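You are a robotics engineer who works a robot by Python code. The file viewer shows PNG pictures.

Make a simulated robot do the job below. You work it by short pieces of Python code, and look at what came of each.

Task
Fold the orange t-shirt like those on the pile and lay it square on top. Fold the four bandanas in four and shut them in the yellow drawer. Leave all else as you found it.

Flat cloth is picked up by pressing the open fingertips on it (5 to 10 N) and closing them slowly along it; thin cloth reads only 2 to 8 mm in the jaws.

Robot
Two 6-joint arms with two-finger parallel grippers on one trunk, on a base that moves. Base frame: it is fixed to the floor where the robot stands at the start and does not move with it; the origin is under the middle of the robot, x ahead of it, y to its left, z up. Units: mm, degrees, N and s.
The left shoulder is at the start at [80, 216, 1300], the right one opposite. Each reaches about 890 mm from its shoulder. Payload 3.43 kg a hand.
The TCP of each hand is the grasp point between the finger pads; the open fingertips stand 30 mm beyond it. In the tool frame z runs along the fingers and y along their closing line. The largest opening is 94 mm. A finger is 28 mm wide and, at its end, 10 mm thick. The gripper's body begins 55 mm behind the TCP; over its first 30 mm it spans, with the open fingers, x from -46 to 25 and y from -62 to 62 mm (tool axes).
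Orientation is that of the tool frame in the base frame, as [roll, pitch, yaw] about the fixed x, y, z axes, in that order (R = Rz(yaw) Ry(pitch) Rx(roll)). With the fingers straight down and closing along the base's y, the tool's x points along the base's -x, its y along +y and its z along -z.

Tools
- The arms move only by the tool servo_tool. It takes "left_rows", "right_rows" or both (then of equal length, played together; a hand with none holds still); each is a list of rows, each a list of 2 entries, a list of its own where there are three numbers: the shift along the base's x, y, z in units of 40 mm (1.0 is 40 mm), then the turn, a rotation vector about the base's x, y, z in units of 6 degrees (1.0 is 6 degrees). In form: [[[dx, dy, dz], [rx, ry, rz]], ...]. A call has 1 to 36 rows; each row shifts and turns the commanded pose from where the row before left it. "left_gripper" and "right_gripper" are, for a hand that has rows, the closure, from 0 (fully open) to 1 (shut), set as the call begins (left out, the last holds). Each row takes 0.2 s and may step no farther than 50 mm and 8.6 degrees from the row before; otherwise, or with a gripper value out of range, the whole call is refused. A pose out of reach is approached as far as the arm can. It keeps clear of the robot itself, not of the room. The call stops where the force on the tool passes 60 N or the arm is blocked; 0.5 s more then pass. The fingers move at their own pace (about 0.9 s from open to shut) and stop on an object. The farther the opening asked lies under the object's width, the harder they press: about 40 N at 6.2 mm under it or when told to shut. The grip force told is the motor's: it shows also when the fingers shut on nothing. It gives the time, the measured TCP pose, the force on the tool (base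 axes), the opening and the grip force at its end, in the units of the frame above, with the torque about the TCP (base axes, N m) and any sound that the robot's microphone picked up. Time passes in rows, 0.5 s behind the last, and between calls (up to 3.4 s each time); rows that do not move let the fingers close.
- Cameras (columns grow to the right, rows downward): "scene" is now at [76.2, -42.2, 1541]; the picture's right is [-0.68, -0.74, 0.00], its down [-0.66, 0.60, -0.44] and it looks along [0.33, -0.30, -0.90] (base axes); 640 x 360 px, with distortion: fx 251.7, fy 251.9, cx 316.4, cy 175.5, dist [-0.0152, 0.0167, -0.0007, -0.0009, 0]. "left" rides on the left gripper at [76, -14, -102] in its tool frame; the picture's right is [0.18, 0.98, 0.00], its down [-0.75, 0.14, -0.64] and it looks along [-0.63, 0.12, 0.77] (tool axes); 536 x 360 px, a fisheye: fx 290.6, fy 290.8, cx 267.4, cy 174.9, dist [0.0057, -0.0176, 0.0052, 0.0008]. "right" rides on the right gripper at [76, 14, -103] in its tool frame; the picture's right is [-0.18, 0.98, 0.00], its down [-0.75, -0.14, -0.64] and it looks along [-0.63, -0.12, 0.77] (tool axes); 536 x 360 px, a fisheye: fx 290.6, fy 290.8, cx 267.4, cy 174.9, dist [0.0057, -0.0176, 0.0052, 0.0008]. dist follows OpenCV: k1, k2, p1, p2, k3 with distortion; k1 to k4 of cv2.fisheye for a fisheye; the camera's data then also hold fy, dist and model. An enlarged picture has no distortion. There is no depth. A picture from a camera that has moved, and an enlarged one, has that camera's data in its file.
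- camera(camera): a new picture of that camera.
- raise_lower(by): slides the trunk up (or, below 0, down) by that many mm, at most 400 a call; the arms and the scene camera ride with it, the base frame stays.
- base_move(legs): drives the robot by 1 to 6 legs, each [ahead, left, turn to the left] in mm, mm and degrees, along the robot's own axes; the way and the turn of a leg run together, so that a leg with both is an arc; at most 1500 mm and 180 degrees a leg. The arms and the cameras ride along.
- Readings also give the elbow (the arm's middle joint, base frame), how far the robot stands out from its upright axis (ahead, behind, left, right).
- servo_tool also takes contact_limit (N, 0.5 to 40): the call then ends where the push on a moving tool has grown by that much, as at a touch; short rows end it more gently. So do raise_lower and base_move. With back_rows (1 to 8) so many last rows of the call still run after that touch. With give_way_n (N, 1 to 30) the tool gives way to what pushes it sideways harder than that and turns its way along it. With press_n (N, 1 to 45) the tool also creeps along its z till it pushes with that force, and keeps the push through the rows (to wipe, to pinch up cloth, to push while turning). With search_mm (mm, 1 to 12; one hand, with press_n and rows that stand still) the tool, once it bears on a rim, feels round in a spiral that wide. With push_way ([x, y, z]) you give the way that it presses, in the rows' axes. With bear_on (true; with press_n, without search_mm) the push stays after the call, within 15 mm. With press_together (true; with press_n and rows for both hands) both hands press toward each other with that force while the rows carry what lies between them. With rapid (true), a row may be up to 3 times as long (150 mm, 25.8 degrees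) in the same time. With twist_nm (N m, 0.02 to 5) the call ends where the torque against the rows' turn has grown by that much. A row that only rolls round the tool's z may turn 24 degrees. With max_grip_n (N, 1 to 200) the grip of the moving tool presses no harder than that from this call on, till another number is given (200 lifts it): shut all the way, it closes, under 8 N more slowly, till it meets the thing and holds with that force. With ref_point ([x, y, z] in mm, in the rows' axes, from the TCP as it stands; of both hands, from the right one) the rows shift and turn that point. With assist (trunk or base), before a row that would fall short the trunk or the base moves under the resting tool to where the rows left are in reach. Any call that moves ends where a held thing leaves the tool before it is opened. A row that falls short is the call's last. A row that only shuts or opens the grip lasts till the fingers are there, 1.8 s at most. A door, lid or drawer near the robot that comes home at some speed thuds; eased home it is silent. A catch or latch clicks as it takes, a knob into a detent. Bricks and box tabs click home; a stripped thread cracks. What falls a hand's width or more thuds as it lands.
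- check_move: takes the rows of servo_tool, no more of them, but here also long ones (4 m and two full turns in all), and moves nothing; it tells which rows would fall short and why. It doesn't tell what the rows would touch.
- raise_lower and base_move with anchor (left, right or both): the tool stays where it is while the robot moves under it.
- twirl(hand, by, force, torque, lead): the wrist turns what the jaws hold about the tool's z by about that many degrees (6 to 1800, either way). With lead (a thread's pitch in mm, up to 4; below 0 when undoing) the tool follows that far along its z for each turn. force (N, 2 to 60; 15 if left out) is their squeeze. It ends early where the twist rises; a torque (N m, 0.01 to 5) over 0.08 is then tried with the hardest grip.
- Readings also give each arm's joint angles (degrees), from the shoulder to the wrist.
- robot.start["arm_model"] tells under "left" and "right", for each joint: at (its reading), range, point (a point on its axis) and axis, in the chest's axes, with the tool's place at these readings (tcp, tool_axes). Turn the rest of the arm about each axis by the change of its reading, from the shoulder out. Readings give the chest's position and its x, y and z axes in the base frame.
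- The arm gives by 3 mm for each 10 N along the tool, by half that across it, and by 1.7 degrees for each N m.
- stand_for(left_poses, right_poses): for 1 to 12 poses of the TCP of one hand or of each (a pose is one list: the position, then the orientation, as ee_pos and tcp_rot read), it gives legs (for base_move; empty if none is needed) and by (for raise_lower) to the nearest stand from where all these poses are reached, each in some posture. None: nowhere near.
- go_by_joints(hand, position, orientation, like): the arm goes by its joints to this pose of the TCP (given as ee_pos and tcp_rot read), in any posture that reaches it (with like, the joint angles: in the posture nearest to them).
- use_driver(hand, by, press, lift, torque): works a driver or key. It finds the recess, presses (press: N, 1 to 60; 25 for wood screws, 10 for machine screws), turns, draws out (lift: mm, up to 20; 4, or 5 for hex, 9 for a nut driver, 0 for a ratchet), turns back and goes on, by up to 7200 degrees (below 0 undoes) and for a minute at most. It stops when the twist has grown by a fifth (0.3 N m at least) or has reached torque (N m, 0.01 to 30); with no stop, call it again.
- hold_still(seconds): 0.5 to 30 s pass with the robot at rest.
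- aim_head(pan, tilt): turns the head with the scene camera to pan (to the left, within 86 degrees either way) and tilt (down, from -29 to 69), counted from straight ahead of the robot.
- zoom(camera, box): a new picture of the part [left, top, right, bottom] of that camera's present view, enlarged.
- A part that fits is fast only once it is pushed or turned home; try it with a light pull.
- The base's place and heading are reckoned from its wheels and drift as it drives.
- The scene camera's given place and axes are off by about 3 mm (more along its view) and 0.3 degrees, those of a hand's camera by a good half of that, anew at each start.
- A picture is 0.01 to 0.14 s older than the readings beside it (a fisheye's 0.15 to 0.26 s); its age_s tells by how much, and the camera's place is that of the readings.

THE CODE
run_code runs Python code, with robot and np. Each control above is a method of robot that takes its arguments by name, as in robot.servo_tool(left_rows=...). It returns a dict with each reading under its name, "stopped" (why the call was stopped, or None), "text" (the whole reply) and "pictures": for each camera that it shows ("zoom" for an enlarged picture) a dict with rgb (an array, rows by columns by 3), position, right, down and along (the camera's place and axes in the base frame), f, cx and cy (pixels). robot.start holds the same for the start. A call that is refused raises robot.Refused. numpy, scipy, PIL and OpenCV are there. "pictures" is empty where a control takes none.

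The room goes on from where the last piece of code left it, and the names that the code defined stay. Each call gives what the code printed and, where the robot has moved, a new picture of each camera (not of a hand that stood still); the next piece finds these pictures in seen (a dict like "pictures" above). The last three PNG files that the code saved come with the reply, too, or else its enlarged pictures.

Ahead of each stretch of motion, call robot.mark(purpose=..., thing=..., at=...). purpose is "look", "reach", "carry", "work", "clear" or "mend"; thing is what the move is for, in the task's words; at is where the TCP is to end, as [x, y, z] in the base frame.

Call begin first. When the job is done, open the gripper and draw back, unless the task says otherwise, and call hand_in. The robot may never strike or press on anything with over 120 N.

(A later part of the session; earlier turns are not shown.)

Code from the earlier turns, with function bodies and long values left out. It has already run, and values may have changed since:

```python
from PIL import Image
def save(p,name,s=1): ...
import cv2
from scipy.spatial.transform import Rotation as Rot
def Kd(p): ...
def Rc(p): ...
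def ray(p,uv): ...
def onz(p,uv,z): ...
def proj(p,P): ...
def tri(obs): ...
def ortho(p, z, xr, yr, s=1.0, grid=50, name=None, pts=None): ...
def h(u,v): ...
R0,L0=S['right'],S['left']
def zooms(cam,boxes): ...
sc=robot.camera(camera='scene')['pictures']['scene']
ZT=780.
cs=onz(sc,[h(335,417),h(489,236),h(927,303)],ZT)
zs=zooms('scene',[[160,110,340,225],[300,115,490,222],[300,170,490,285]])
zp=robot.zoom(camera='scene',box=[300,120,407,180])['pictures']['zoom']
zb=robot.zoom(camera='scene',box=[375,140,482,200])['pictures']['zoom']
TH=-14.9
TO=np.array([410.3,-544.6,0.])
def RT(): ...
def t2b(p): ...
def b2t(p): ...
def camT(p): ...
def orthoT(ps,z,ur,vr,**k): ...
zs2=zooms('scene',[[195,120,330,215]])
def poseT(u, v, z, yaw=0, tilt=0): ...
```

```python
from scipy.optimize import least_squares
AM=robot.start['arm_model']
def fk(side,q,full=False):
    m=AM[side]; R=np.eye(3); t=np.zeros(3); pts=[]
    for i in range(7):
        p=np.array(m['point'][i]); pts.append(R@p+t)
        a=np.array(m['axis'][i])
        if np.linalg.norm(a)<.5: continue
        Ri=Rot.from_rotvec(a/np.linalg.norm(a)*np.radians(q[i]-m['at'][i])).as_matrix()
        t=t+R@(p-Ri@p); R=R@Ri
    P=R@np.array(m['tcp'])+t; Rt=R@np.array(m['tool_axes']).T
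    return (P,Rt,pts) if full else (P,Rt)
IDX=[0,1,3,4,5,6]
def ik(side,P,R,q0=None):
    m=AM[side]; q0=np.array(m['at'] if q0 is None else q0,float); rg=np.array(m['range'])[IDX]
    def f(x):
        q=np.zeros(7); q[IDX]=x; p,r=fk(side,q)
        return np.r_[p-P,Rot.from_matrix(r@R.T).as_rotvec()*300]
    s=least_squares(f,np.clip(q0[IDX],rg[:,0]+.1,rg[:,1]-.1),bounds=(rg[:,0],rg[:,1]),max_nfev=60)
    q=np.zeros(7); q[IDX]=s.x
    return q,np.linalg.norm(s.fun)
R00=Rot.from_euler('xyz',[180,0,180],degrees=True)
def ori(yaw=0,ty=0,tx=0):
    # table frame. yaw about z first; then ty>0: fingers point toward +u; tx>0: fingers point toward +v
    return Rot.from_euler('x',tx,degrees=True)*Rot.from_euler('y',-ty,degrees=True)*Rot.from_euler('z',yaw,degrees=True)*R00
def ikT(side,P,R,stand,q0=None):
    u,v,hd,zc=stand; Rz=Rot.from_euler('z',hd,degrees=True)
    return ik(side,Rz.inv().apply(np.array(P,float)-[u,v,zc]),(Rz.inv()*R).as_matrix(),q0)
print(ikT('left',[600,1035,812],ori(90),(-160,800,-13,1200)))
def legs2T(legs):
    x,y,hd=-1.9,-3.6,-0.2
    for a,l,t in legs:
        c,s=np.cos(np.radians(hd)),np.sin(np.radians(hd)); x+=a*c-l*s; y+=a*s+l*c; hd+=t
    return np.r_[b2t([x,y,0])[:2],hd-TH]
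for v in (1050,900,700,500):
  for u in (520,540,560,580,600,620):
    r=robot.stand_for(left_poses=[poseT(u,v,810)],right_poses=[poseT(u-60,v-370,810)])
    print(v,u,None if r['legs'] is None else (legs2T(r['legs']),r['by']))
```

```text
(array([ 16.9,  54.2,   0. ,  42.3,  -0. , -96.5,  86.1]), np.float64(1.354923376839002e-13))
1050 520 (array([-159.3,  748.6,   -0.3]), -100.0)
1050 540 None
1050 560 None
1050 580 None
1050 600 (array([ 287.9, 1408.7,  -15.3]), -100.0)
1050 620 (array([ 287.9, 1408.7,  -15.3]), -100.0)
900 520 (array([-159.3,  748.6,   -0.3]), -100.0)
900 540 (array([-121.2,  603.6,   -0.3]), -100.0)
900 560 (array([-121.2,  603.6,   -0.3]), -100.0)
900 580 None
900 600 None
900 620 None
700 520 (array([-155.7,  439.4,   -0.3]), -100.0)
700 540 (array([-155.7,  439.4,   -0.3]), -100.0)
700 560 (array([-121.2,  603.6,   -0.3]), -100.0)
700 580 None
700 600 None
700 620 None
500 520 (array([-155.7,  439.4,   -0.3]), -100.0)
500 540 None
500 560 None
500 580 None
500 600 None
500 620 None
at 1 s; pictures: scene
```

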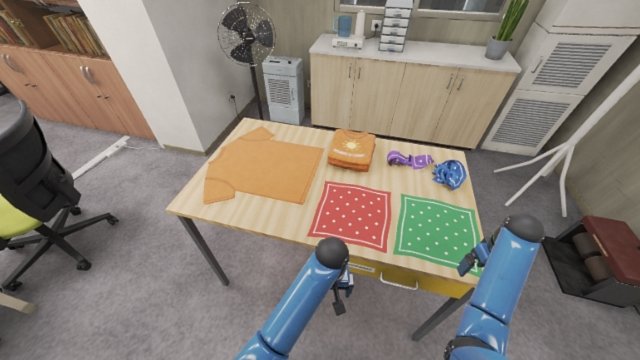

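```python
def arc(p0,p1,hgt,n=9):
    p0=np.array(p0,float);p1=np.array(p1,float)
    return [p0+(p1-p0)*(1-np.cos(a))/2+[0,0,hgt*np.sin(a)] for a in np.linspace(0,np.pi,n)]
def test(side,Ps,Rs,stand):
    q=None;out=[];Q=[]
    for P,R in zip(Ps,Rs):
        q,e=ikT(side,P,R,stand,q); out.append(round(e)); Q.append(q)
    Q=np.array(Q)
    return out,Q[:,5].min().round(),Q[:,3].min().round(),Q[:,3].max().round()
for u in (-160,-220,-280):
  for zc in (1300,1400,1500):
    for te in (0,-25):
      tl=[0,0,0,0,0,te*.25,te*.5,te*.8,te]
      print(u,zc,te,test('left',arc([80,1035,812],[420,1035,822],130),[ori(-90,t) for t in tl],(u,790,0,zc)),test('right',arc([175,685,812],[320,685,822],65),[ori(90,t) for t in tl],(u,790,0,zc)))
```

```text
-160 1300 0 ([0, 5, 41, 69, 80, 68, 35, 0, 0], np.float64(-115.0), np.float64(80.0), np.float64(144.0)) ([0, 4, 19, 30, 34, 29, 17, 0, 0], np.float64(-115.0), np.float64(99.0), np.float64(125.0))
-160 1300 -25 ([0, 5, 41, 69, 80, 90, 74, 35, 0], np.float64(-115.0), np.float64(45.0), np.float64(144.0)) ([0, 4, 19, 30, 34, 51, 57, 58, 46], np.float64(-115.0), np.float64(67.0), np.float64(125.0))
-160 1400 0 ([0, 0, 0, 1, 10, 0, 0, 0, 0], np.float64(-115.0), np.float64(61.0), np.float64(130.0)) ([0, 0, 0, 0, 0, 0, 0, 0, 0], np.float64(-106.0), np.float64(83.0), np.float64(111.0))
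-160 1400 -25 ([0, 0, 0, 1, 10, 18, 0, 0, 19], np.float64(-115.0), np.float64(12.0), np.float64(130.0)) ([0, 0, 0, 0, 0, 0, 0, 0, 0], np.float64(-111.0), np.float64(56.0), np.float64(111.0))
-160 1500 0 ([0, 0, 0, 0, 0, 0, 0, 0, 5], np.float64(-100.0), np.float64(12.0), np.float64(112.0)) ([0, 0, 0, 0, 0, 0, 0, 0, 0], np.float64(-88.0), np.float64(59.0), np.float64(92.0))
-160 1500 -25 ([0, 0, 0, 0, 0, 0, 0, 20, 69], np.float64(-102.0), np.float64(12.0), np.float64(112.0)) ([0, 0, 0, 0, 0, 0, 0, 0, 15], np.float64(-92.0), np.float64(12.0), np.float64(92.0))
-220 1300 0 ([0, 16, 50, 72, 74, 52, 11, 0, 0], np.float64(-115.0), np.float64(61.0), np.float64(135.0)) ([0, 3, 17, 26, 26, 18, 2, 0, 0], np.float64(-115.0), np.float64(87.0), np.float64(116.0))
-220 1300 -25 ([0, 16, 50, 72, 74, 72, 39, 0, 22], np.float64(-115.0), np.float64(12.0), np.float64(135.0)) ([0, 3, 17, 26, 26, 38, 38, 29, 12], np.float64(-115.0), np.float64(54.0), np.float64(116.0))
-220 1400 0 ([0, 0, 0, 2, 3, 0, 0, 0, 0], np.float64(-115.0), np.float64(32.0), np.float64(122.0)) ([0, 0, 0, 0, 0, 0, 0, 0, 0], np.float64(-104.0), np.float64(69.0), np.float64(102.0))
-220 1400 -25 ([0, 0, 0, 2, 3, 0, 0, 16, 61], np.float64(-115.0), np.float64(12.0), np.float64(122.0)) ([0, 0, 0, 0, 0, 0, 0, 0, 0], np.float64(-107.0), np.float64(21.0), np.float64(102.0))
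-220 1500 0 ([0, 0, 0, 0, 0, 0, 0, 8, 45], np.float64(-98.0), np.float64(12.0), np.float64(105.0)) ([0, 0, 0, 0, 0, 0, 0, 0, 0], np.float64(-86.0), np.float64(36.0), np.float64(82.0))
-220 1500 -25 ([0, 0, 0, 0, 0, 0, 0, 61, 109], np.float64(-98.0), np.float64(12.0), np.float64(105.0)) ([0, 0, 0, 0, 0, 0, 0, 20, 51], np.float64(-88.0), np.float64(12.0), np.float64(82.0))
-280 1300 0 ([0, 21, 51, 67, 59, 27, 0, 0, 0], np.float64(-115.0), np.float64(27.0), np.float64(126.0)) ([0, 0, 8, 14, 10, 0, 0, 0, 0], np.float64(-115.0), np.float64(71.0), np.float64(105.0))
-280 1300 -25 ([0, 21, 51, 67, 59, 42, 0, 28, 67], np.float64(-115.0), np.float64(12.0), np.float64(126.0)) ([0, 0, 8, 14, 10, 15, 7, 0, 0], np.float64(-115.0), np.float64(20.0), np.float64(105.0))
-280 1400 0 ([0, 0, 0, 0, 0, 0, 0, 4, 35], np.float64(-114.0), np.float64(12.0), np.float64(113.0)) ([0, 0, 0, 0, 0, 0, 0, 0, 0], np.float64(-101.0), np.float64(49.0), np.float64(91.0))
-280 1400 -25 ([0, 0, 0, 0, 0, 0, 0, 60, 104], np.float64(-114.0), np.float64(12.0), np.float64(113.0)) ([0, 0, 0, 0, 0, 0, 0, 10, 39], np.float64(-102.0), np.float64(12.0), np.float64(91.0))
-280 1500 0 ([0, 0, 0, 0, 0, 0, 3, 50, 86], np.float64(-96.0), np.float64(12.0), np.float64(96.0)) ([0, 0, 0, 0, 0, 0, 0, 7, 25], np.float64(-83.0), np.float64(12.0), np.float64(70.0))
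-280 1500 -25 ([0, 0, 0, 0, 0, 0, 37, 103, 149], np.float64(-96.0), np.float64(12.0), np.float64(96.0)) ([0, 0, 0, 0, 0, 0, 17, 58, 88], np.float64(-83.0), np.float64(12.0), np.float64(70.0))
at 1 s; pictures: none, as the robot has not moved
```

```python
from scipy.interpolate import PchipInterpolator, CubicSpline
last=dict(robot.start)
def upd(r):
    global last
    last={**last,**{k:v for k,v in r.items() if k!='pictures'}}
    return r
def RzT(): return Rot.from_euler('z',TH,degrees=True)
def cur(side):
    return b2t(last[side+'_ee_pos']), RzT().inv()*Rot.from_euler('xyz',last[side+'_tcp_rot'],degrees=True)
def stand():
    x,y,hd=last['robot x, y, heading']; c=b2t(last['chest position']); ax=last['chest axes'][0]
    return (c[0],c[1],np.degrees(np.arctan2(ax[1],ax[0]))-TH,c[2])
def rep(r=None):
    s=''
    if r is not None and r.get('stopped'): s+='STOPPED: %s\n'%r['stopped']
    for sd in('left','right'):
        P,R=cur(sd); M=R.as_matrix()
        s+='%s P=%s z=%s y=%s F=%s w=%.1f g=%.0f q=%s\n'%(sd[0],P.round(1),np.round(M[:,2],2).tolist(),np.round(M[:,1],2).tolist(),(np.array(last[sd+'_wrist_force'])@RT()).round(1),last[sd+'_width'],last[sd+'_grasp_force'],np.round(last[sd+'_joint angles']).astype(int).tolist())
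    s+='stand %s t=%.1f'%(np.round(stand(),1),last['time_s'])
    if r is not None:
        ex=[l for l in r['text'].split('\n') if not any(l.startswith(k) for k in('left_','right_','time_s','trunk travel','robot x','stands out','chest','head pan'))]
        if ex: s+='\n  '+' | '.join(ex)
    print(s)
def leg_to(u,v,hd,frm=None):
    u0,v0,h0,_=stand() if frm is None else frm
    d=Rot.from_euler('z',-h0,degrees=True).apply([u-u0,v-v0,0])[:2]; th=np.radians(hd-h0)
    if abs(th)>1e-4:
        V=np.array([[np.sin(th),-(1-np.cos(th))],[1-np.cos(th),np.sin(th)]])/th; d=np.linalg.solve(V,d)
    return [float(d[0]),float(d[1]),float(hd-h0)]
def mark(purpose,thing,atT): robot.mark(purpose=purpose,thing=thing,at=[float(round(x,1)) for x in t2b(atT)])
print(leg_to(-160,775,-7))
mark('reach','orange t-shirt',[80,1035,850])
r=upd(robot.raise_lower(by=120)); rep(r)
r=upd(robot.base_move(legs=[leg_to(-160,775,-7)])); rep(r)
r=upd(robot.aim_head(pan=12,tilt=62)); rep(r)
```

```text
[402.27344653708315, 329.4958509458898, -21.9]
l P=[-153.2  489.7  954.4] z=[-0.0, 0.0, -1.0] y=[-0.26, 0.97, 0.0] F=[-0.2 -0.8 -0.3] w=94.1 g=0 q=[-39, 8, 0, 105, 0, -114, 39]
r P=[ 12.4  70.5 975.6] z=[0.0, -0.0, -1.0] y=[-0.26, 0.97, -0.0] F=[ 0.   1.  -0.9] w=94.1 g=0 q=[36, 17, 0, 97, 0, -114, -36]
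stand [-536.2  420.8   14.9 1419.5] t=3.5
l P=[218.1 691.  955. ] z=[0.0, 0.0, -1.0] y=[0.11, 0.99, 0.0] F=[ 1.4  0.3 -1.5] w=94.1 g=0 q=[-39, 8, 0, 105, 0, -114, 39]
r P=[218.9 240.3 976. ] z=[-0.0, -0.0, -1.0] y=[0.11, 0.99, -0.0] F=[ 2.4  0.6 -1.1] w=94.1 g=0 q=[36, 17, 0, 97, 0, -114, -36]
stand [-164.4  766.5   -6.5 1419.6] t=7.7
l P=[218.8 691.5 954.8] z=[-0.0, 0.0, -1.0] y=[0.11, 0.99, 0.0] F=[-0.4  0.6 -0.3] w=94.1 g=0 q=[-39, 8, 0, 105, 0, -114, 39]
r P=[219.6 240.8 976. ] z=[-0.0, -0.0, -1.0] y=[0.11, 0.99, -0.0] F=[ 1.7  0.2 -0.1] w=94.1 g=0 q=[36, 17, 0, 97, 0, -114, -36]
stand [-163.5  767.    -6.5 1419.6] t=8.9
at 9 s; pictures: scene, right, left
```

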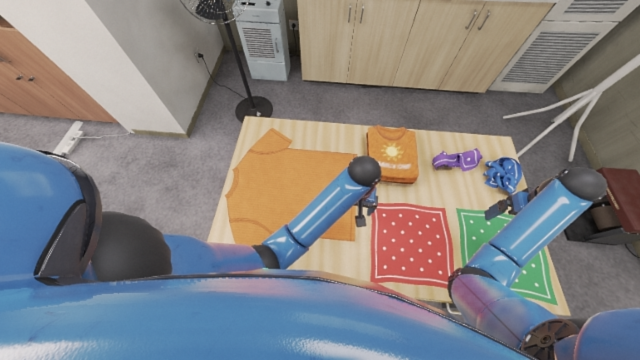

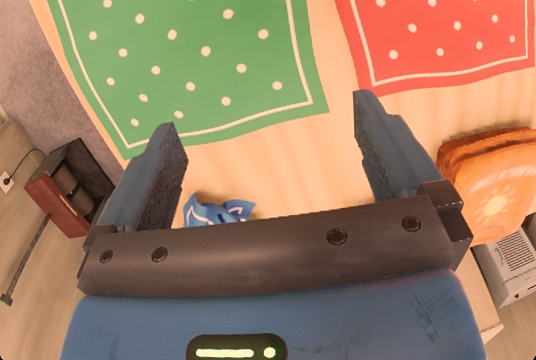

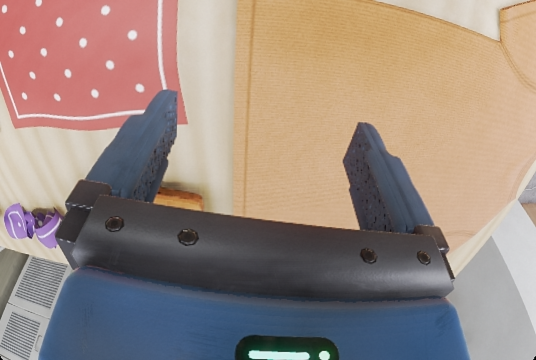

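```python
def views(boxes=None):
    sc=robot.camera(camera='scene')['pictures']['scene']
    return sc,zooms('scene',boxes or [])
def boxT(sc,ur,vr,z=780):
    uv=proj(sc,t2b([[u,v,z] for u in ur for v in vr])); 
    b=[max(0,uv[:,0].min()),max(0,uv[:,1].min()),min(640,uv[:,0].max()),min(360,uv[:,1].max())]
    return [int(x) for x in b]
def plan(ur,vr,z=781,s=1.4,name='o1.png',n=(2,1),grid=50,pts=None):
    sc=robot.camera(camera='scene')['pictures']['scene']; zs=[]
    us=np.linspace(ur[0],ur[1],n[0]+1); vs=np.linspace(vr[0],vr[1],n[1]+1)
    for i in range(n[0]):
        for j in range(n[1]):
            try: zs+=zooms('scene',[boxT(sc,us[i:i+2],vs[j:j+2],z)])
            except Exception as e: pass
    return orthoT([sc]+zs,z,ur,vr,s=s,name=name,grid=grid,pts=pts)
raw=plan((-40,720),(-40,1220),z=780,s=1,n=(2,2))
sc2=robot.camera(camera='scene')['pictures']['scene']
zp2=zooms('scene',[[340,120,447,190]])[0]; save(zp2,'z1.png',2)
orthoT([seen['left']],781,(0,500),(450,1100),s=1.6,name='o2.png')
```

```text
at 9 s; pictures: o1.png, z1.png, o2.png
```

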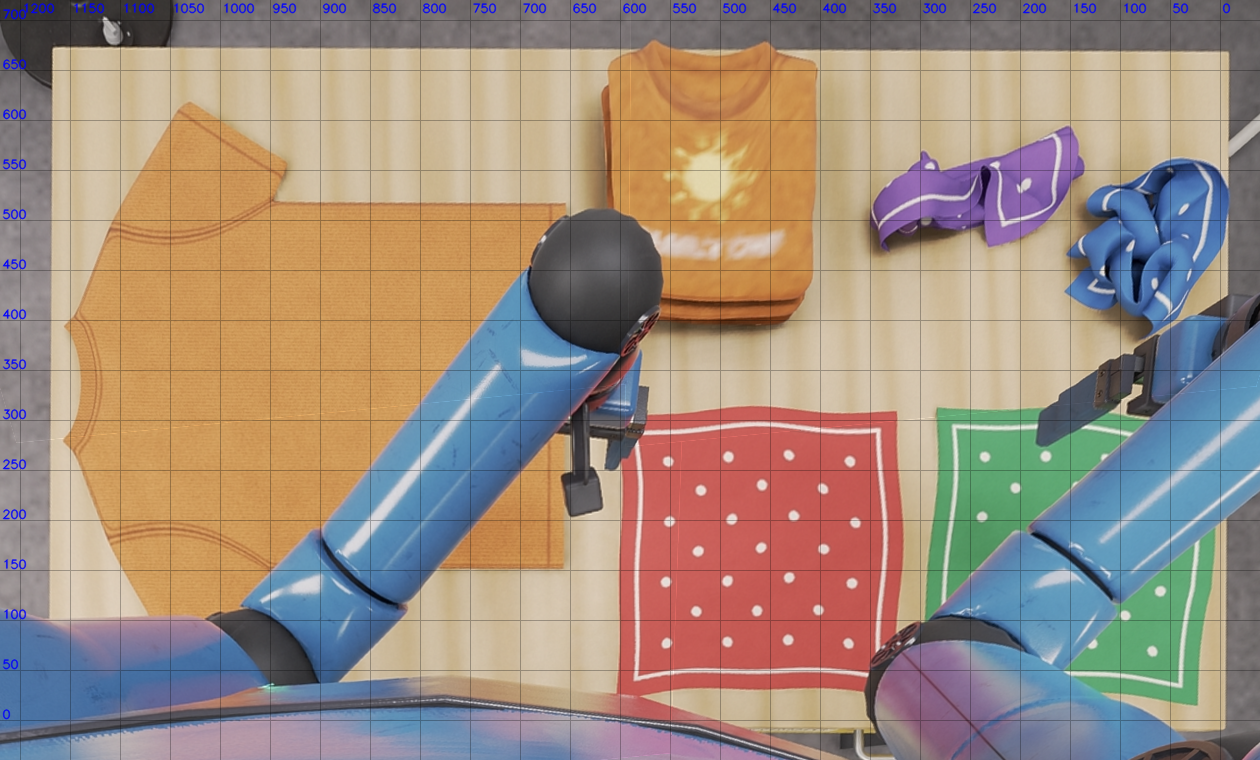

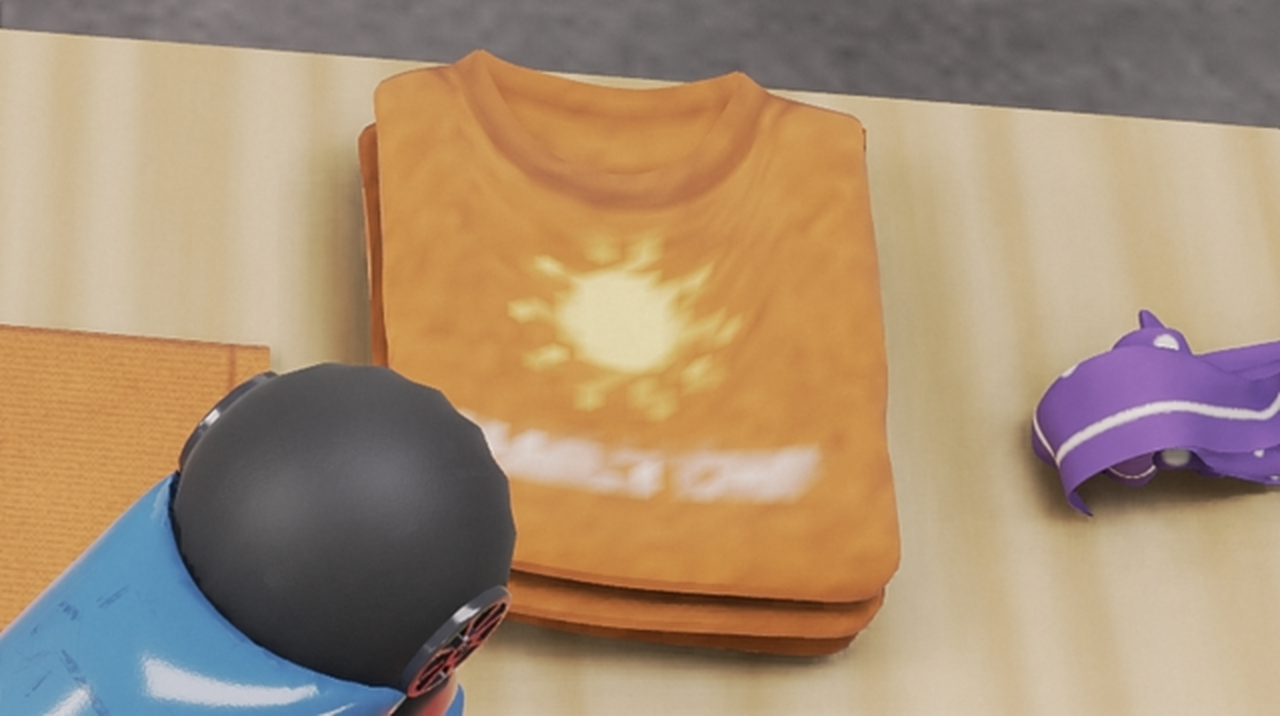

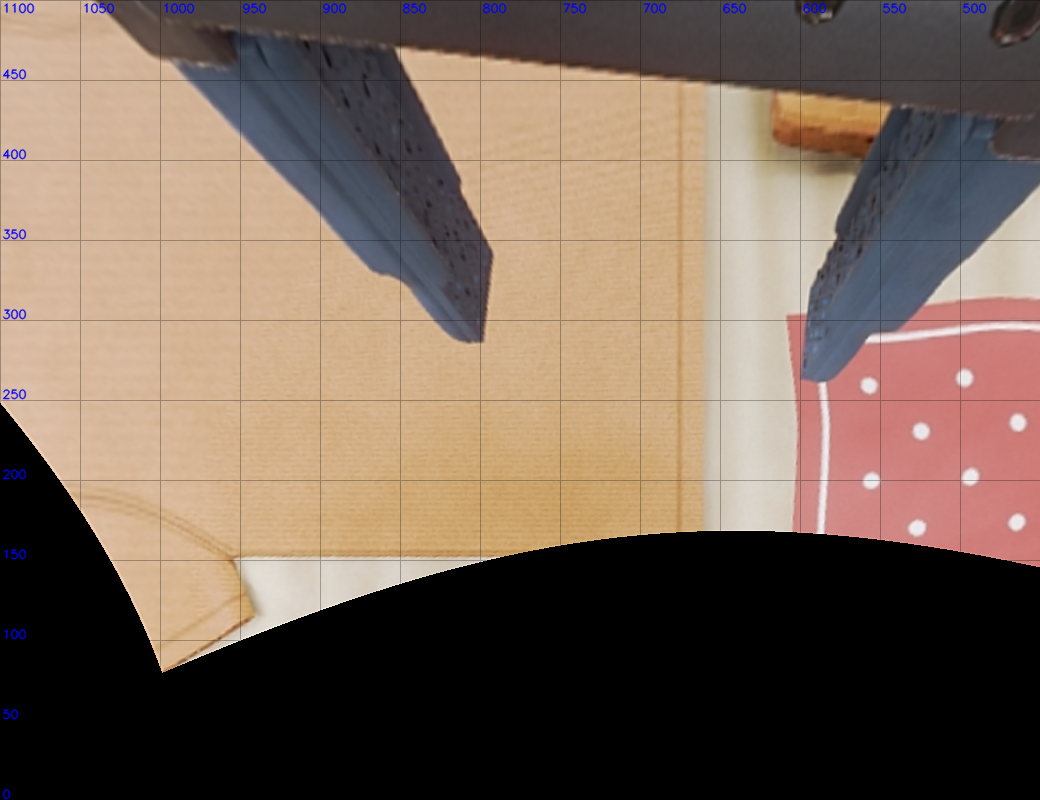

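```python
from scipy.spatial.transform import Slerp
for a,b in(((540,107),(481,52)),((793,148),(740,73)),((612,300),(622,318)),((893,183),(862,120)),((425,117),(378,85)),((822,535),(885,585))):
    X,e=tri([(zp,h(*a)),(zp2,h(*b))]); print(b2t(X),e)
def mkrows(W,speed=36,turn=7,ease=True,minrows=2):
    # W: dict side -> list of (P,R) incl. start. returns dict side -> rows, poses
    n=len(next(iter(W.values()))); d=np.zeros(n-1)
    for w in W.values():
        for i in range(n-1):
            d[i]=max(d[i],np.linalg.norm(np.array(w[i+1][0])-w[i][0])/speed,np.degrees((w[i+1][1]*w[i][1].inv()).magnitude())/turn,1e-3)
    s=np.r_[0,np.cumsum(d)]; N=max(minrows,int(np.ceil(s[-1]+(1.2 if ease else 0))))
    while True:
        wt=np.ones(N)
        if ease and N>=4: wt[0]=.55; wt[-1]=.4
        if ease and N>=8: wt[1]=.9; wt[-2]=.75
        t=np.r_[0,np.cumsum(wt)]/wt.sum()*s[-1]; t[-1]=s[-1]; t=np.minimum(t,s[-1])
        out={};poses={};ok=True
        for sd,w in W.items():
            P=PchipInterpolator(s,np.array([x[0] for x in w],float))(t)
            R=Slerp(s,Rot.concatenate([x[1] for x in w]))(t)
            dp=np.diff(P,axis=0)@RT().T; dr=np.degrees((R[1:]*R[:-1].inv()).as_rotvec())@RT().T
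            if np.linalg.norm(dp,axis=1).max()>49 or np.linalg.norm(dr,axis=1).max()>8.4: ok=False
            out[sd]=[[(a/40).tolist(),(b/6).tolist()] for a,b in zip(dp,dr)]; poses[sd]=(P,R)
        if ok: return out,poses
        N+=1
def clo(w): return float(np.clip(1-w/94.1,0,1))
def chk(poses,st=None):
    st=st or stand(); worst={}
    for sd,(P,R) in poses.items():
        q=np.array(last[sd+'_joint angles']);E=[];Q=[]
        for i in range(len(P)):
            q,e=ikT(sd,P[i],R[i],st,q);E.append(e);Q.append(q)
        Q=np.array(Q); worst[sd]=(round(max(E),1),int(np.argmax(E)),len(E),Q.min(0).round().tolist(),Q.max(0).round().tolist())
    return worst
def go(L=None,R=None,wl=None,wr=None,speed=36,turn=7,ease=True,dry=False,still=0,force=False,**kw):
    W={}
    for sd,w in(('left',L),('right',R)):
        if w is None: continue
        c=cur(sd); ww=[c]
        for x in w:
            if x is None: ww.append(ww[-1])
            elif isinstance(x,tuple): ww.append((np.array(x[0],float),x[1]))
            else: ww.append((np.array(x,float),ww[-1][1]))
        W[sd]=ww
    rows,poses=mkrows(W,speed,turn,ease)
    wst=chk(poses)
    for sd in rows: rows[sd]+= [[[0,0,0],[0,0,0]]]*still
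    N=len(next(iter(rows.values())))
    if dry or (max(v[0] for v in wst.values())>4 and not force):
        print('model',wst)
        print(robot.check_move(**{sd+'_rows':rows[sd][:36] for sd in rows})['text'])
        if not dry: raise RuntimeError('not reachable by model')
        return poses
    k=int(np.ceil(N/36)); cuts=np.linspace(0,N,k+1).round().astype(int)
    for a,b in zip(cuts[:-1],cuts[1:]):
        args={sd+'_rows':rows[sd][a:b] for sd in rows}
        if wl is not None and 'left' in rows: args['left_gripper']=clo(wl)
        if wr is not None and 'right' in rows: args['right_gripper']=clo(wr)
        r=upd(robot.servo_tool(**args,**kw))
        if r['stopped']: break
    rep(r); return r
def stay(n,wl=None,wr=None,sides=None,**kw):
    args={}
    for sd,w in(('left',wl),('right',wr)):
        if w is not None or (sides and sd[0] in sides):
            args[sd+'_rows']=[[[0,0,0],[0,0,0]]]*n
            if w is not None: args[sd+'_gripper']=clo(w)
    r=upd(robot.servo_tool(**args,**kw)); rep(r); return r
mark('reach','orange t-shirt: near sleeve and near hem corner',[92,1030,830])
r=go(L=[([130,930,900],ori(-60)),([92,1030,830],ori(-90))],R=[([195,560,915],ori(58)),([179,678,830],ori(90))],wl=42,wr=40)
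```

```text
[628.  580.4 838.3] [1.4, 1.4]
[630.4 474.7 834.9] [1.0, 1.0]
[500.4 529.9 842.8] [0.8, 0.8]
[601.8 432.2 845.5] [1.4, 1.4]
[601.8 623.7 843.7] [2.2, 2.2]
[400.4 435.9 830.8] [0.8, 0.8]
model {'left': (np.float64(0.0), 6, 16, [-39.0, -31.0, 0.0, 105.0, -0.0, -115.0, -111.0], [27.0, 9.0, 0.0, 127.0, -0.0, -87.0, 39.0]), 'right': (np.float64(7.3), 3, 16, [-31.0, -8.0, 0.0, 97.0, 0.0, -115.0, -65.0], [36.0, 17.0, 0.0, 117.0, 0.0, -93.0, -36.0])}
left hand would fall short: row 13, 14, 15 (row 13: the arm would meet the robot's body; short by 5.0 mm and 1.0 degrees; no clear posture reaches the last pose from here; it does with the base 71.0 mm ahead and 71.0 to the left; it does with the tool turned by [4.0, 14.0, 0.0] degrees about the base axes; with assist the robot looks for a place from which the rows are in reach)
right hand would fall short: row 2 (row 2: joint 5 at its end (1 is at the shoulder); short by 24.0 mm and 4.0 degrees; no clear posture reaches the last pose from here; it does with the base 100.0 mm ahead and 0.0 to the left; it does with the tool turned by [-8.0, -29.0, 0.0] degrees about the base axes; with assist the robot looks for a place from which the rows are in reach)
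Traceback (most recent call last):
  File "code12", line 70, in <module>
    r=go(L=[([130,930,900],ori(-60)),([92,1030,830],ori(-90))],R=[([195,560,915],ori(58)),([179,678,830],ori(90))],wl=42,wr=40)
  File "code12", line 52, in go
    if not dry: raise RuntimeError('not reachable by model')
                ^^^^^^^^^^^^^^^^^^^^^^^^^^^^^^^^^^^^^^^^^^^^
RuntimeError: not reachable by model
at 9 s; pictures: scene
```

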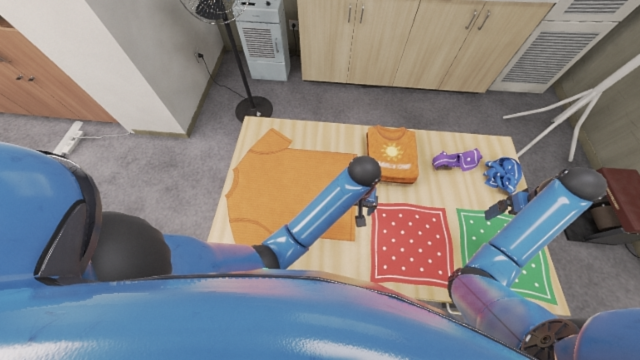

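```python
def virt(P,R,st):
    # pose as it would be relative to the robot at stand st, expressed at the present stand
    s0=stand(); A=Rot.from_euler('z',s0[2]-st[2],degrees=True)
    return A.apply(np.array(P,float)-[st[0],st[1],st[3]])+[s0[0],s0[1],s0[3]], A*R
def vcheck(st,L=None,R=None):
    args={}
    for sd,w in(('left',L),('right',R)):
        if w is None: continue
        ww=[cur(sd)]+[virt(p,r,st) for p,r in w]
        args[sd+'_rows']=[[((ww[i+1][0]-ww[i][0])@RT().T/40).tolist(),(np.degrees((ww[i+1][1]*ww[i][1].inv()).as_rotvec())@RT().T/6).tolist()] for i in range(len(ww)-1)]
    return robot.check_move(**args)['text']
s0=stand()
for st in [s0,(s0[0],s0[1],s0[2],1450),(s0[0],s0[1],s0[2],1480),(s0[0],s0[1],0,1420),(-180,780,-3,1420)]:
    print(np.round(st), vcheck(st,L=[([130,930,890],ori(-60)),([92,1030,830],ori(-90)),([92,1030,808],ori(-90)),([120,1030,880],ori(-90)),([240,1030,930],ori(-90)),([405,1030,825],ori(-90,-12))])[:260])
```

```text
[-164.  767.   -6. 1420.] left hand would fall short: row 2, 3, 4, 5 (row 2: the arm would meet the robot's body; short by 33.0 mm and 8.0 degrees; another posture of the arm reaches the last pose; with assist the robot looks for a place from which the rows are in reach)
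[-164.  767.   -6. 1450.] left hand would fall short: row 2, 3, 4 (row 2: the arm would meet the robot's body; short by 32.0 mm and 8.0 degrees; another posture of the arm reaches the last pose; with assist the robot looks for a place from which the rows are in reach)
[-164.  767.   -6. 1480.] left hand would fall short: row 2, 3, 4 (row 2: the arm would meet the robot's body; short by 29.0 mm and 7.0 degrees; another posture of the arm reaches the last pose; with assist the robot looks for a place from which the rows are in reach)
[-164.  767.    0. 1420.] every row is in reach
[-180  780   -3 1420] every row is in reach
at 9 s; pictures: scene
```

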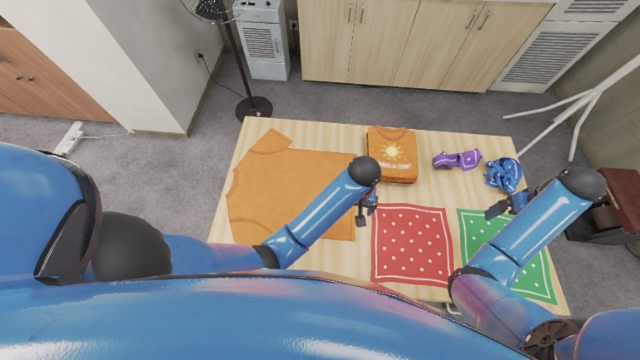

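```python
mark('reach','orange t-shirt: near sleeve and near hem corner',[92,1030,830])
r=upd(robot.base_move(legs=[leg_to(-164,777,0)])); rep(r)
r=go(L=[([140,930,890],ori(-55)),([92,1030,830],ori(-90))],R=[([215,560,880],ori(55)),([179,678,830],ori(90))],wl=42,wr=40)
```

```text
l P=[225.  745.7 954.7] z=[-0.0, 0.0, -1.0] y=[0.0, 1.0, -0.0] F=[ 0.1  0.7 -2. ] w=94.1 g=0 q=[-39, 8, 0, 105, 0, -114, 39]
r P=[275.7 297.9 976.6] z=[-0.0, -0.0, -1.0] y=[0.0, 1.0, -0.0] F=[ 0.3 -0.6 -1. ] w=94.1 g=0 q=[36, 17, 0, 97, 0, -114, -36]
stand [-163.2  779.2   -0.1 1419.6] t=10.4
l P=[  91.3 1028.1  830. ] z=[-0.0, -0.0, -1.0] y=[1.0, -0.0, -0.0] F=[-0.4 -0.4 -2. ] w=41.8 g=0 q=[12, -28, 0, 116, 0, -88, -102]
r P=[178.6 676.8 829.7] z=[0.0, 0.0, -1.0] y=[-1.0, 0.0, -0.0] F=[-0.2  0.3  0. ] w=40.3 g=0 q=[-24, -11, 0, 104, 0, -93, -66]
stand [-163.6  777.1   -0.2 1419.6] t=13.8
  left joints allow a turn about the tool's z of: [70.0, -270.0] | right joints allow a turn about the tool's z of: [230.0, -100.0]
at 14 s; pictures: scene, right, left
```

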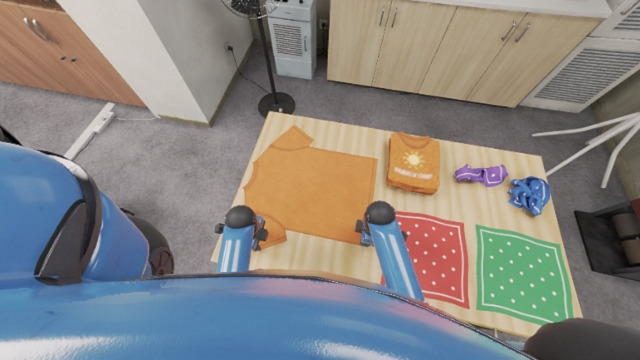

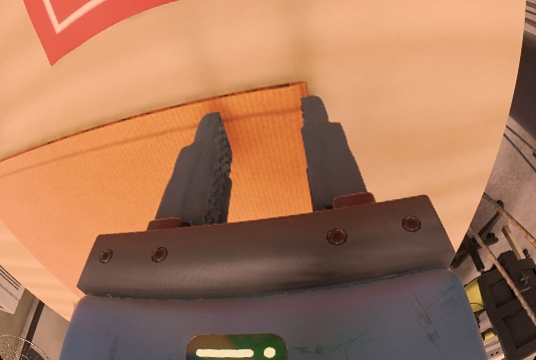

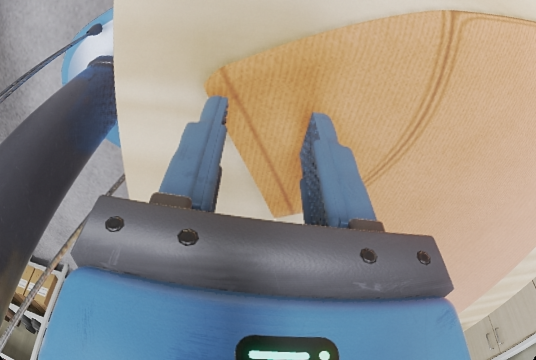

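```python
def cam(n): return robot.camera(camera=n)['pictures'][n]
def feet(side,P=None,R=None,w=None):
    c=cur(side); P=c[0] if P is None else np.array(P,float); R=c[1] if R is None else R; w=last[side+'_width'] if w is None else w
    return [R.apply([[x,sg*y,30] for x,y in((-14,w/2),(14,w/2),(14,w/2+10),(-14,w/2+10))])+P for sg in(1,-1)]
def handplan(side,z=783,rad=110,s=3,c=None,p=None):
    p=p or cam(side); P,R=cur(side); c=P+R.apply([0,0,30]) if c is None else c
    ur=(int(c[0]-rad),int(c[0]-rad)+2*rad); vr=(int(c[1]-rad),int(c[1]-rad)+2*rad)
    orthoT([p],z,ur,vr,s=s,grid=20,name='/tmp/_t.png'); im=np.array(Image.open('/tmp/_t.png'))
    for f in feet(side):
        cv2.polylines(im,[np.round(np.c_[(vr[1]-f[:,1])*s,(ur[1]-f[:,0])*s]).astype(np.int32)],True,(255,0,255),1)
    return im
def both(name='h.png',**k): Image.fromarray(np.hstack([handplan('left',**k),handplan('right',**k)])).save(name)
both()
```

```text
at 14 s; pictures: _t.png, h.png
```

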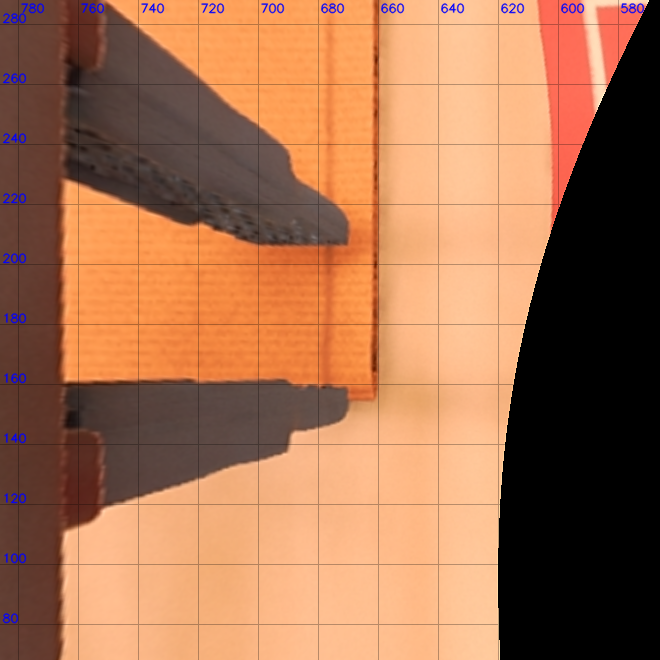

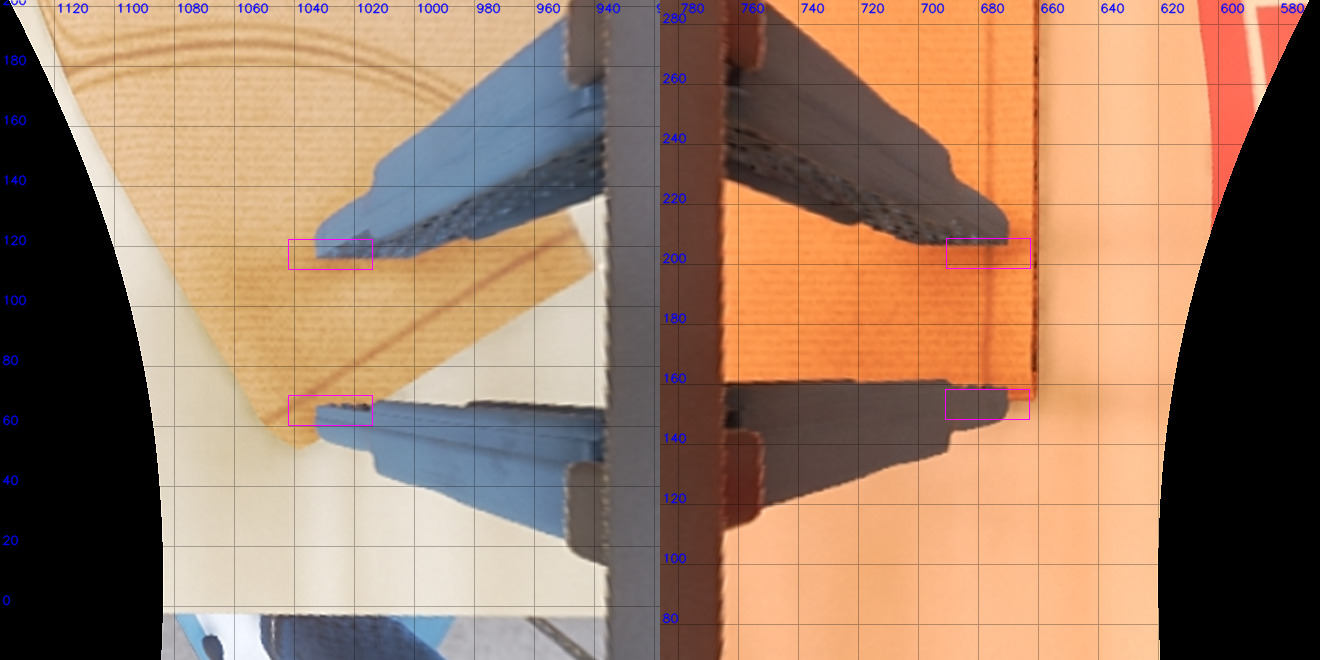

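```python
r=go(L=[([88,1035,818],ori(-90))],R=[([183,677,818],ori(90))],speed=12)
r=stay(6,sides='lr',press_n=7)
```

```text
l P=[  88.6 1035.2  818.1] z=[0.0, -0.0, -1.0] y=[1.0, 0.0, -0.0] F=[-0.7 -1.1 -0.8] w=41.8 g=0 q=[14, -28, 0, 114, 0, -86, -104]
r P=[183.1 676.4 817.6] z=[-0.0, 0.0, -1.0] y=[-1.0, 0.0, 0.0] F=[-0.9  2.   0. ] w=40.3 g=0 q=[-23, -10, 0, 101, 0, -91, -67]
stand [-163.6  777.2   -0.2 1419.6] t=14.8
  left joints allow a turn about the tool's z of: [60.0, -270.0] | right joints allow a turn about the tool's z of: [230.0, -100.0]
l P=[  88.8 1035.2  811.9] z=[0.0, -0.0, -1.0] y=[1.0, 0.0, 0.0] F=[-0.4  0.9  8.9] w=41.8 g=0 q=[14, -28, 0, 113, 0, -85, -104]
r P=[183.2 676.2 812.6] z=[0.0, 0.0, -1.0] y=[-1.0, 0.0, -0.0] F=[-1.   2.   5.7] w=40.3 g=0 q=[-23, -10, 0, 100, 0, -90, -66]
stand [-165.2  776.6   -0.2 1419.6] t=16.4
  left joints allow a turn about the tool's z of: [60.0, -270.0] | right joints allow a turn about the tool's z of: [230.0, -100.0]
at 16 s; pictures: scene, right, left
```

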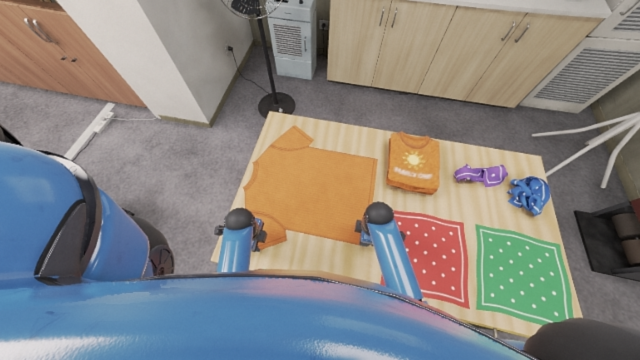

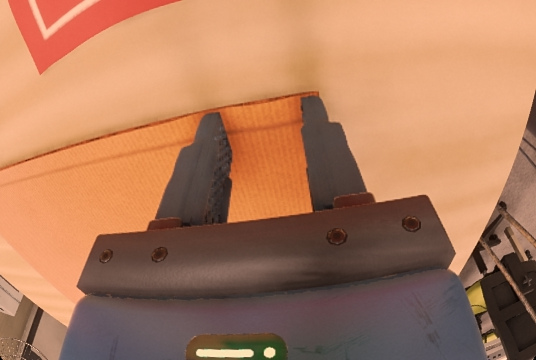

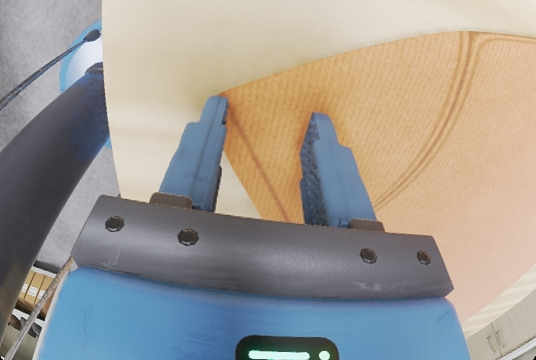

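```python
mark('work','orange t-shirt: pinch the near side',[88,1035,812])
r=stay(7,wl=0,wr=0,press_n=7,max_grip_n=7)
def hands(name='h.png',box=(130,20,410,208)):
    ims=[robot.zoom(camera=s,box=list(box))['pictures']['zoom']['rgb'] for s in('left','right')]
    Image.fromarray(np.hstack([i[::-1,::-1] for i in ims])).save(name)
hands()
```

```text
l P=[  88.8 1035.1  812. ] z=[0.0, -0.0, -1.0] y=[1.0, -0.0, 0.0] F=[ 2.8 -0.8  6.4] w=4.6 g=10 q=[14, -28, 0, 113, 0, -85, -104]
r P=[183.3 677.1 812.5] z=[0.0, -0.0, -1.0] y=[-1.0, -0.0, -0.0] F=[-1.1 -0.9  9.8] w=5.0 g=6 q=[-24, -10, 0, 100, 0, -90, -66]
stand [-164.7  776.8   -0.2 1419.6] t=21.9
  left joints allow a turn about the tool's z of: [60.0, -270.0] | right joints allow a turn about the tool's z of: [230.0, -100.0]
at 22 s; pictures: scene, right, left, h.png
```

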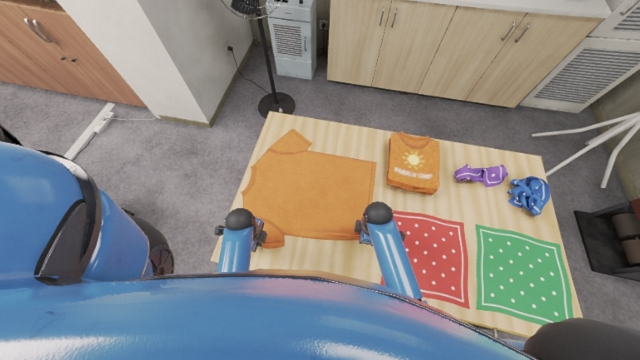

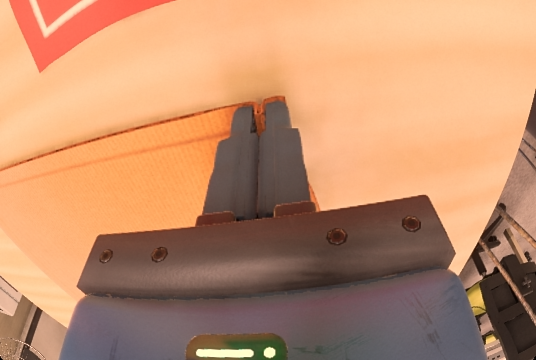

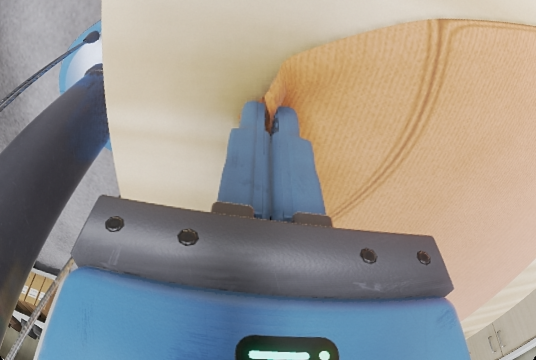

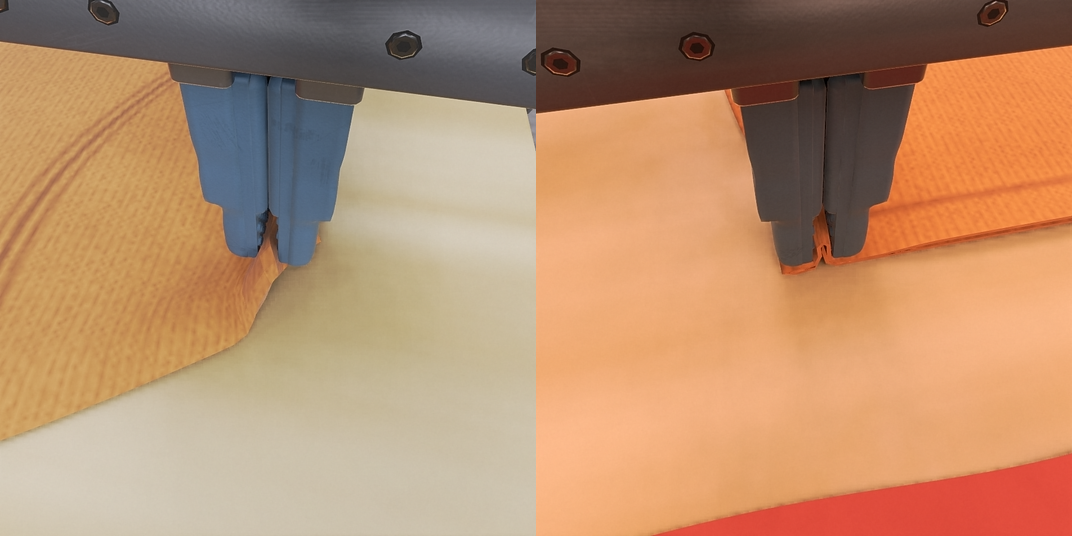

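```python
raw=plan((0,680),(600,1200),z=782,s=1.4,n=(2,1))
```

```text
at 22 s; pictures: o1.png
```

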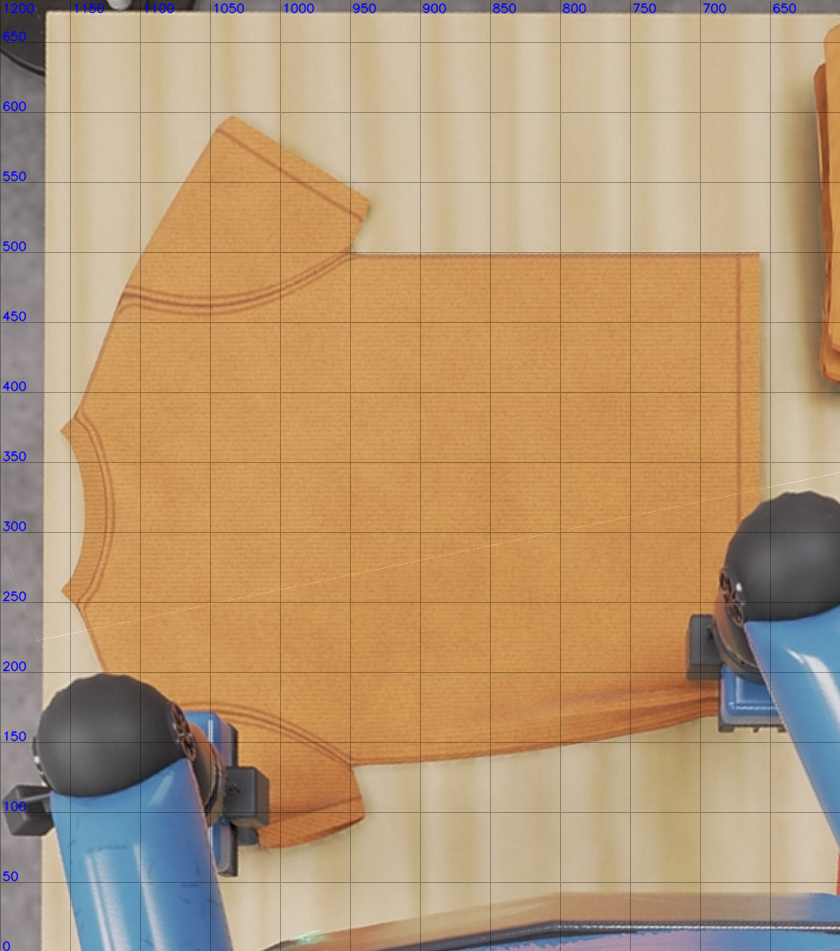

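```python
mark('work','orange t-shirt: fold the near side in',[347,1035,822])
def foldarc(p0,p1,hgt,n=7):
    return arc(p0,p1,hgt,n)[1:]
r=go(L=foldarc(cur('left')[0],[347,1035,822],100),R=foldarc(cur('right')[0],[254,677,822],34),wl=0,wr=0,speed=24,max_grip_n=30)
hands()
raw=plan((100,680),(600,1200),z=785,s=1.4,n=(2,1))
```

```text
l P=[ 346.9 1035.4  820. ] z=[0.0, -0.0, -1.0] y=[1.0, -0.0, 0.0] F=[-1.3 -1.3  0.9] w=3.4 g=40 q=[6, 13, 0, 75, 0, -88, -96]
r P=[253.9 676.1 819.7] z=[0.0, -0.0, -1.0] y=[-1.0, -0.0, -0.0] F=[0.6 1.  2.3] w=3.5 g=38 q=[-19, 0, 0, 90, 0, -91, -71]
stand [-163.7  777.1   -0.1 1419.6] t=25.7
  left joints allow a turn about the tool's z of: [70.0, -260.0] | right joints allow a turn about the tool's z of: [240.0, -100.0]
at 26 s; pictures: scene, right, left, h.png, o1.png
```

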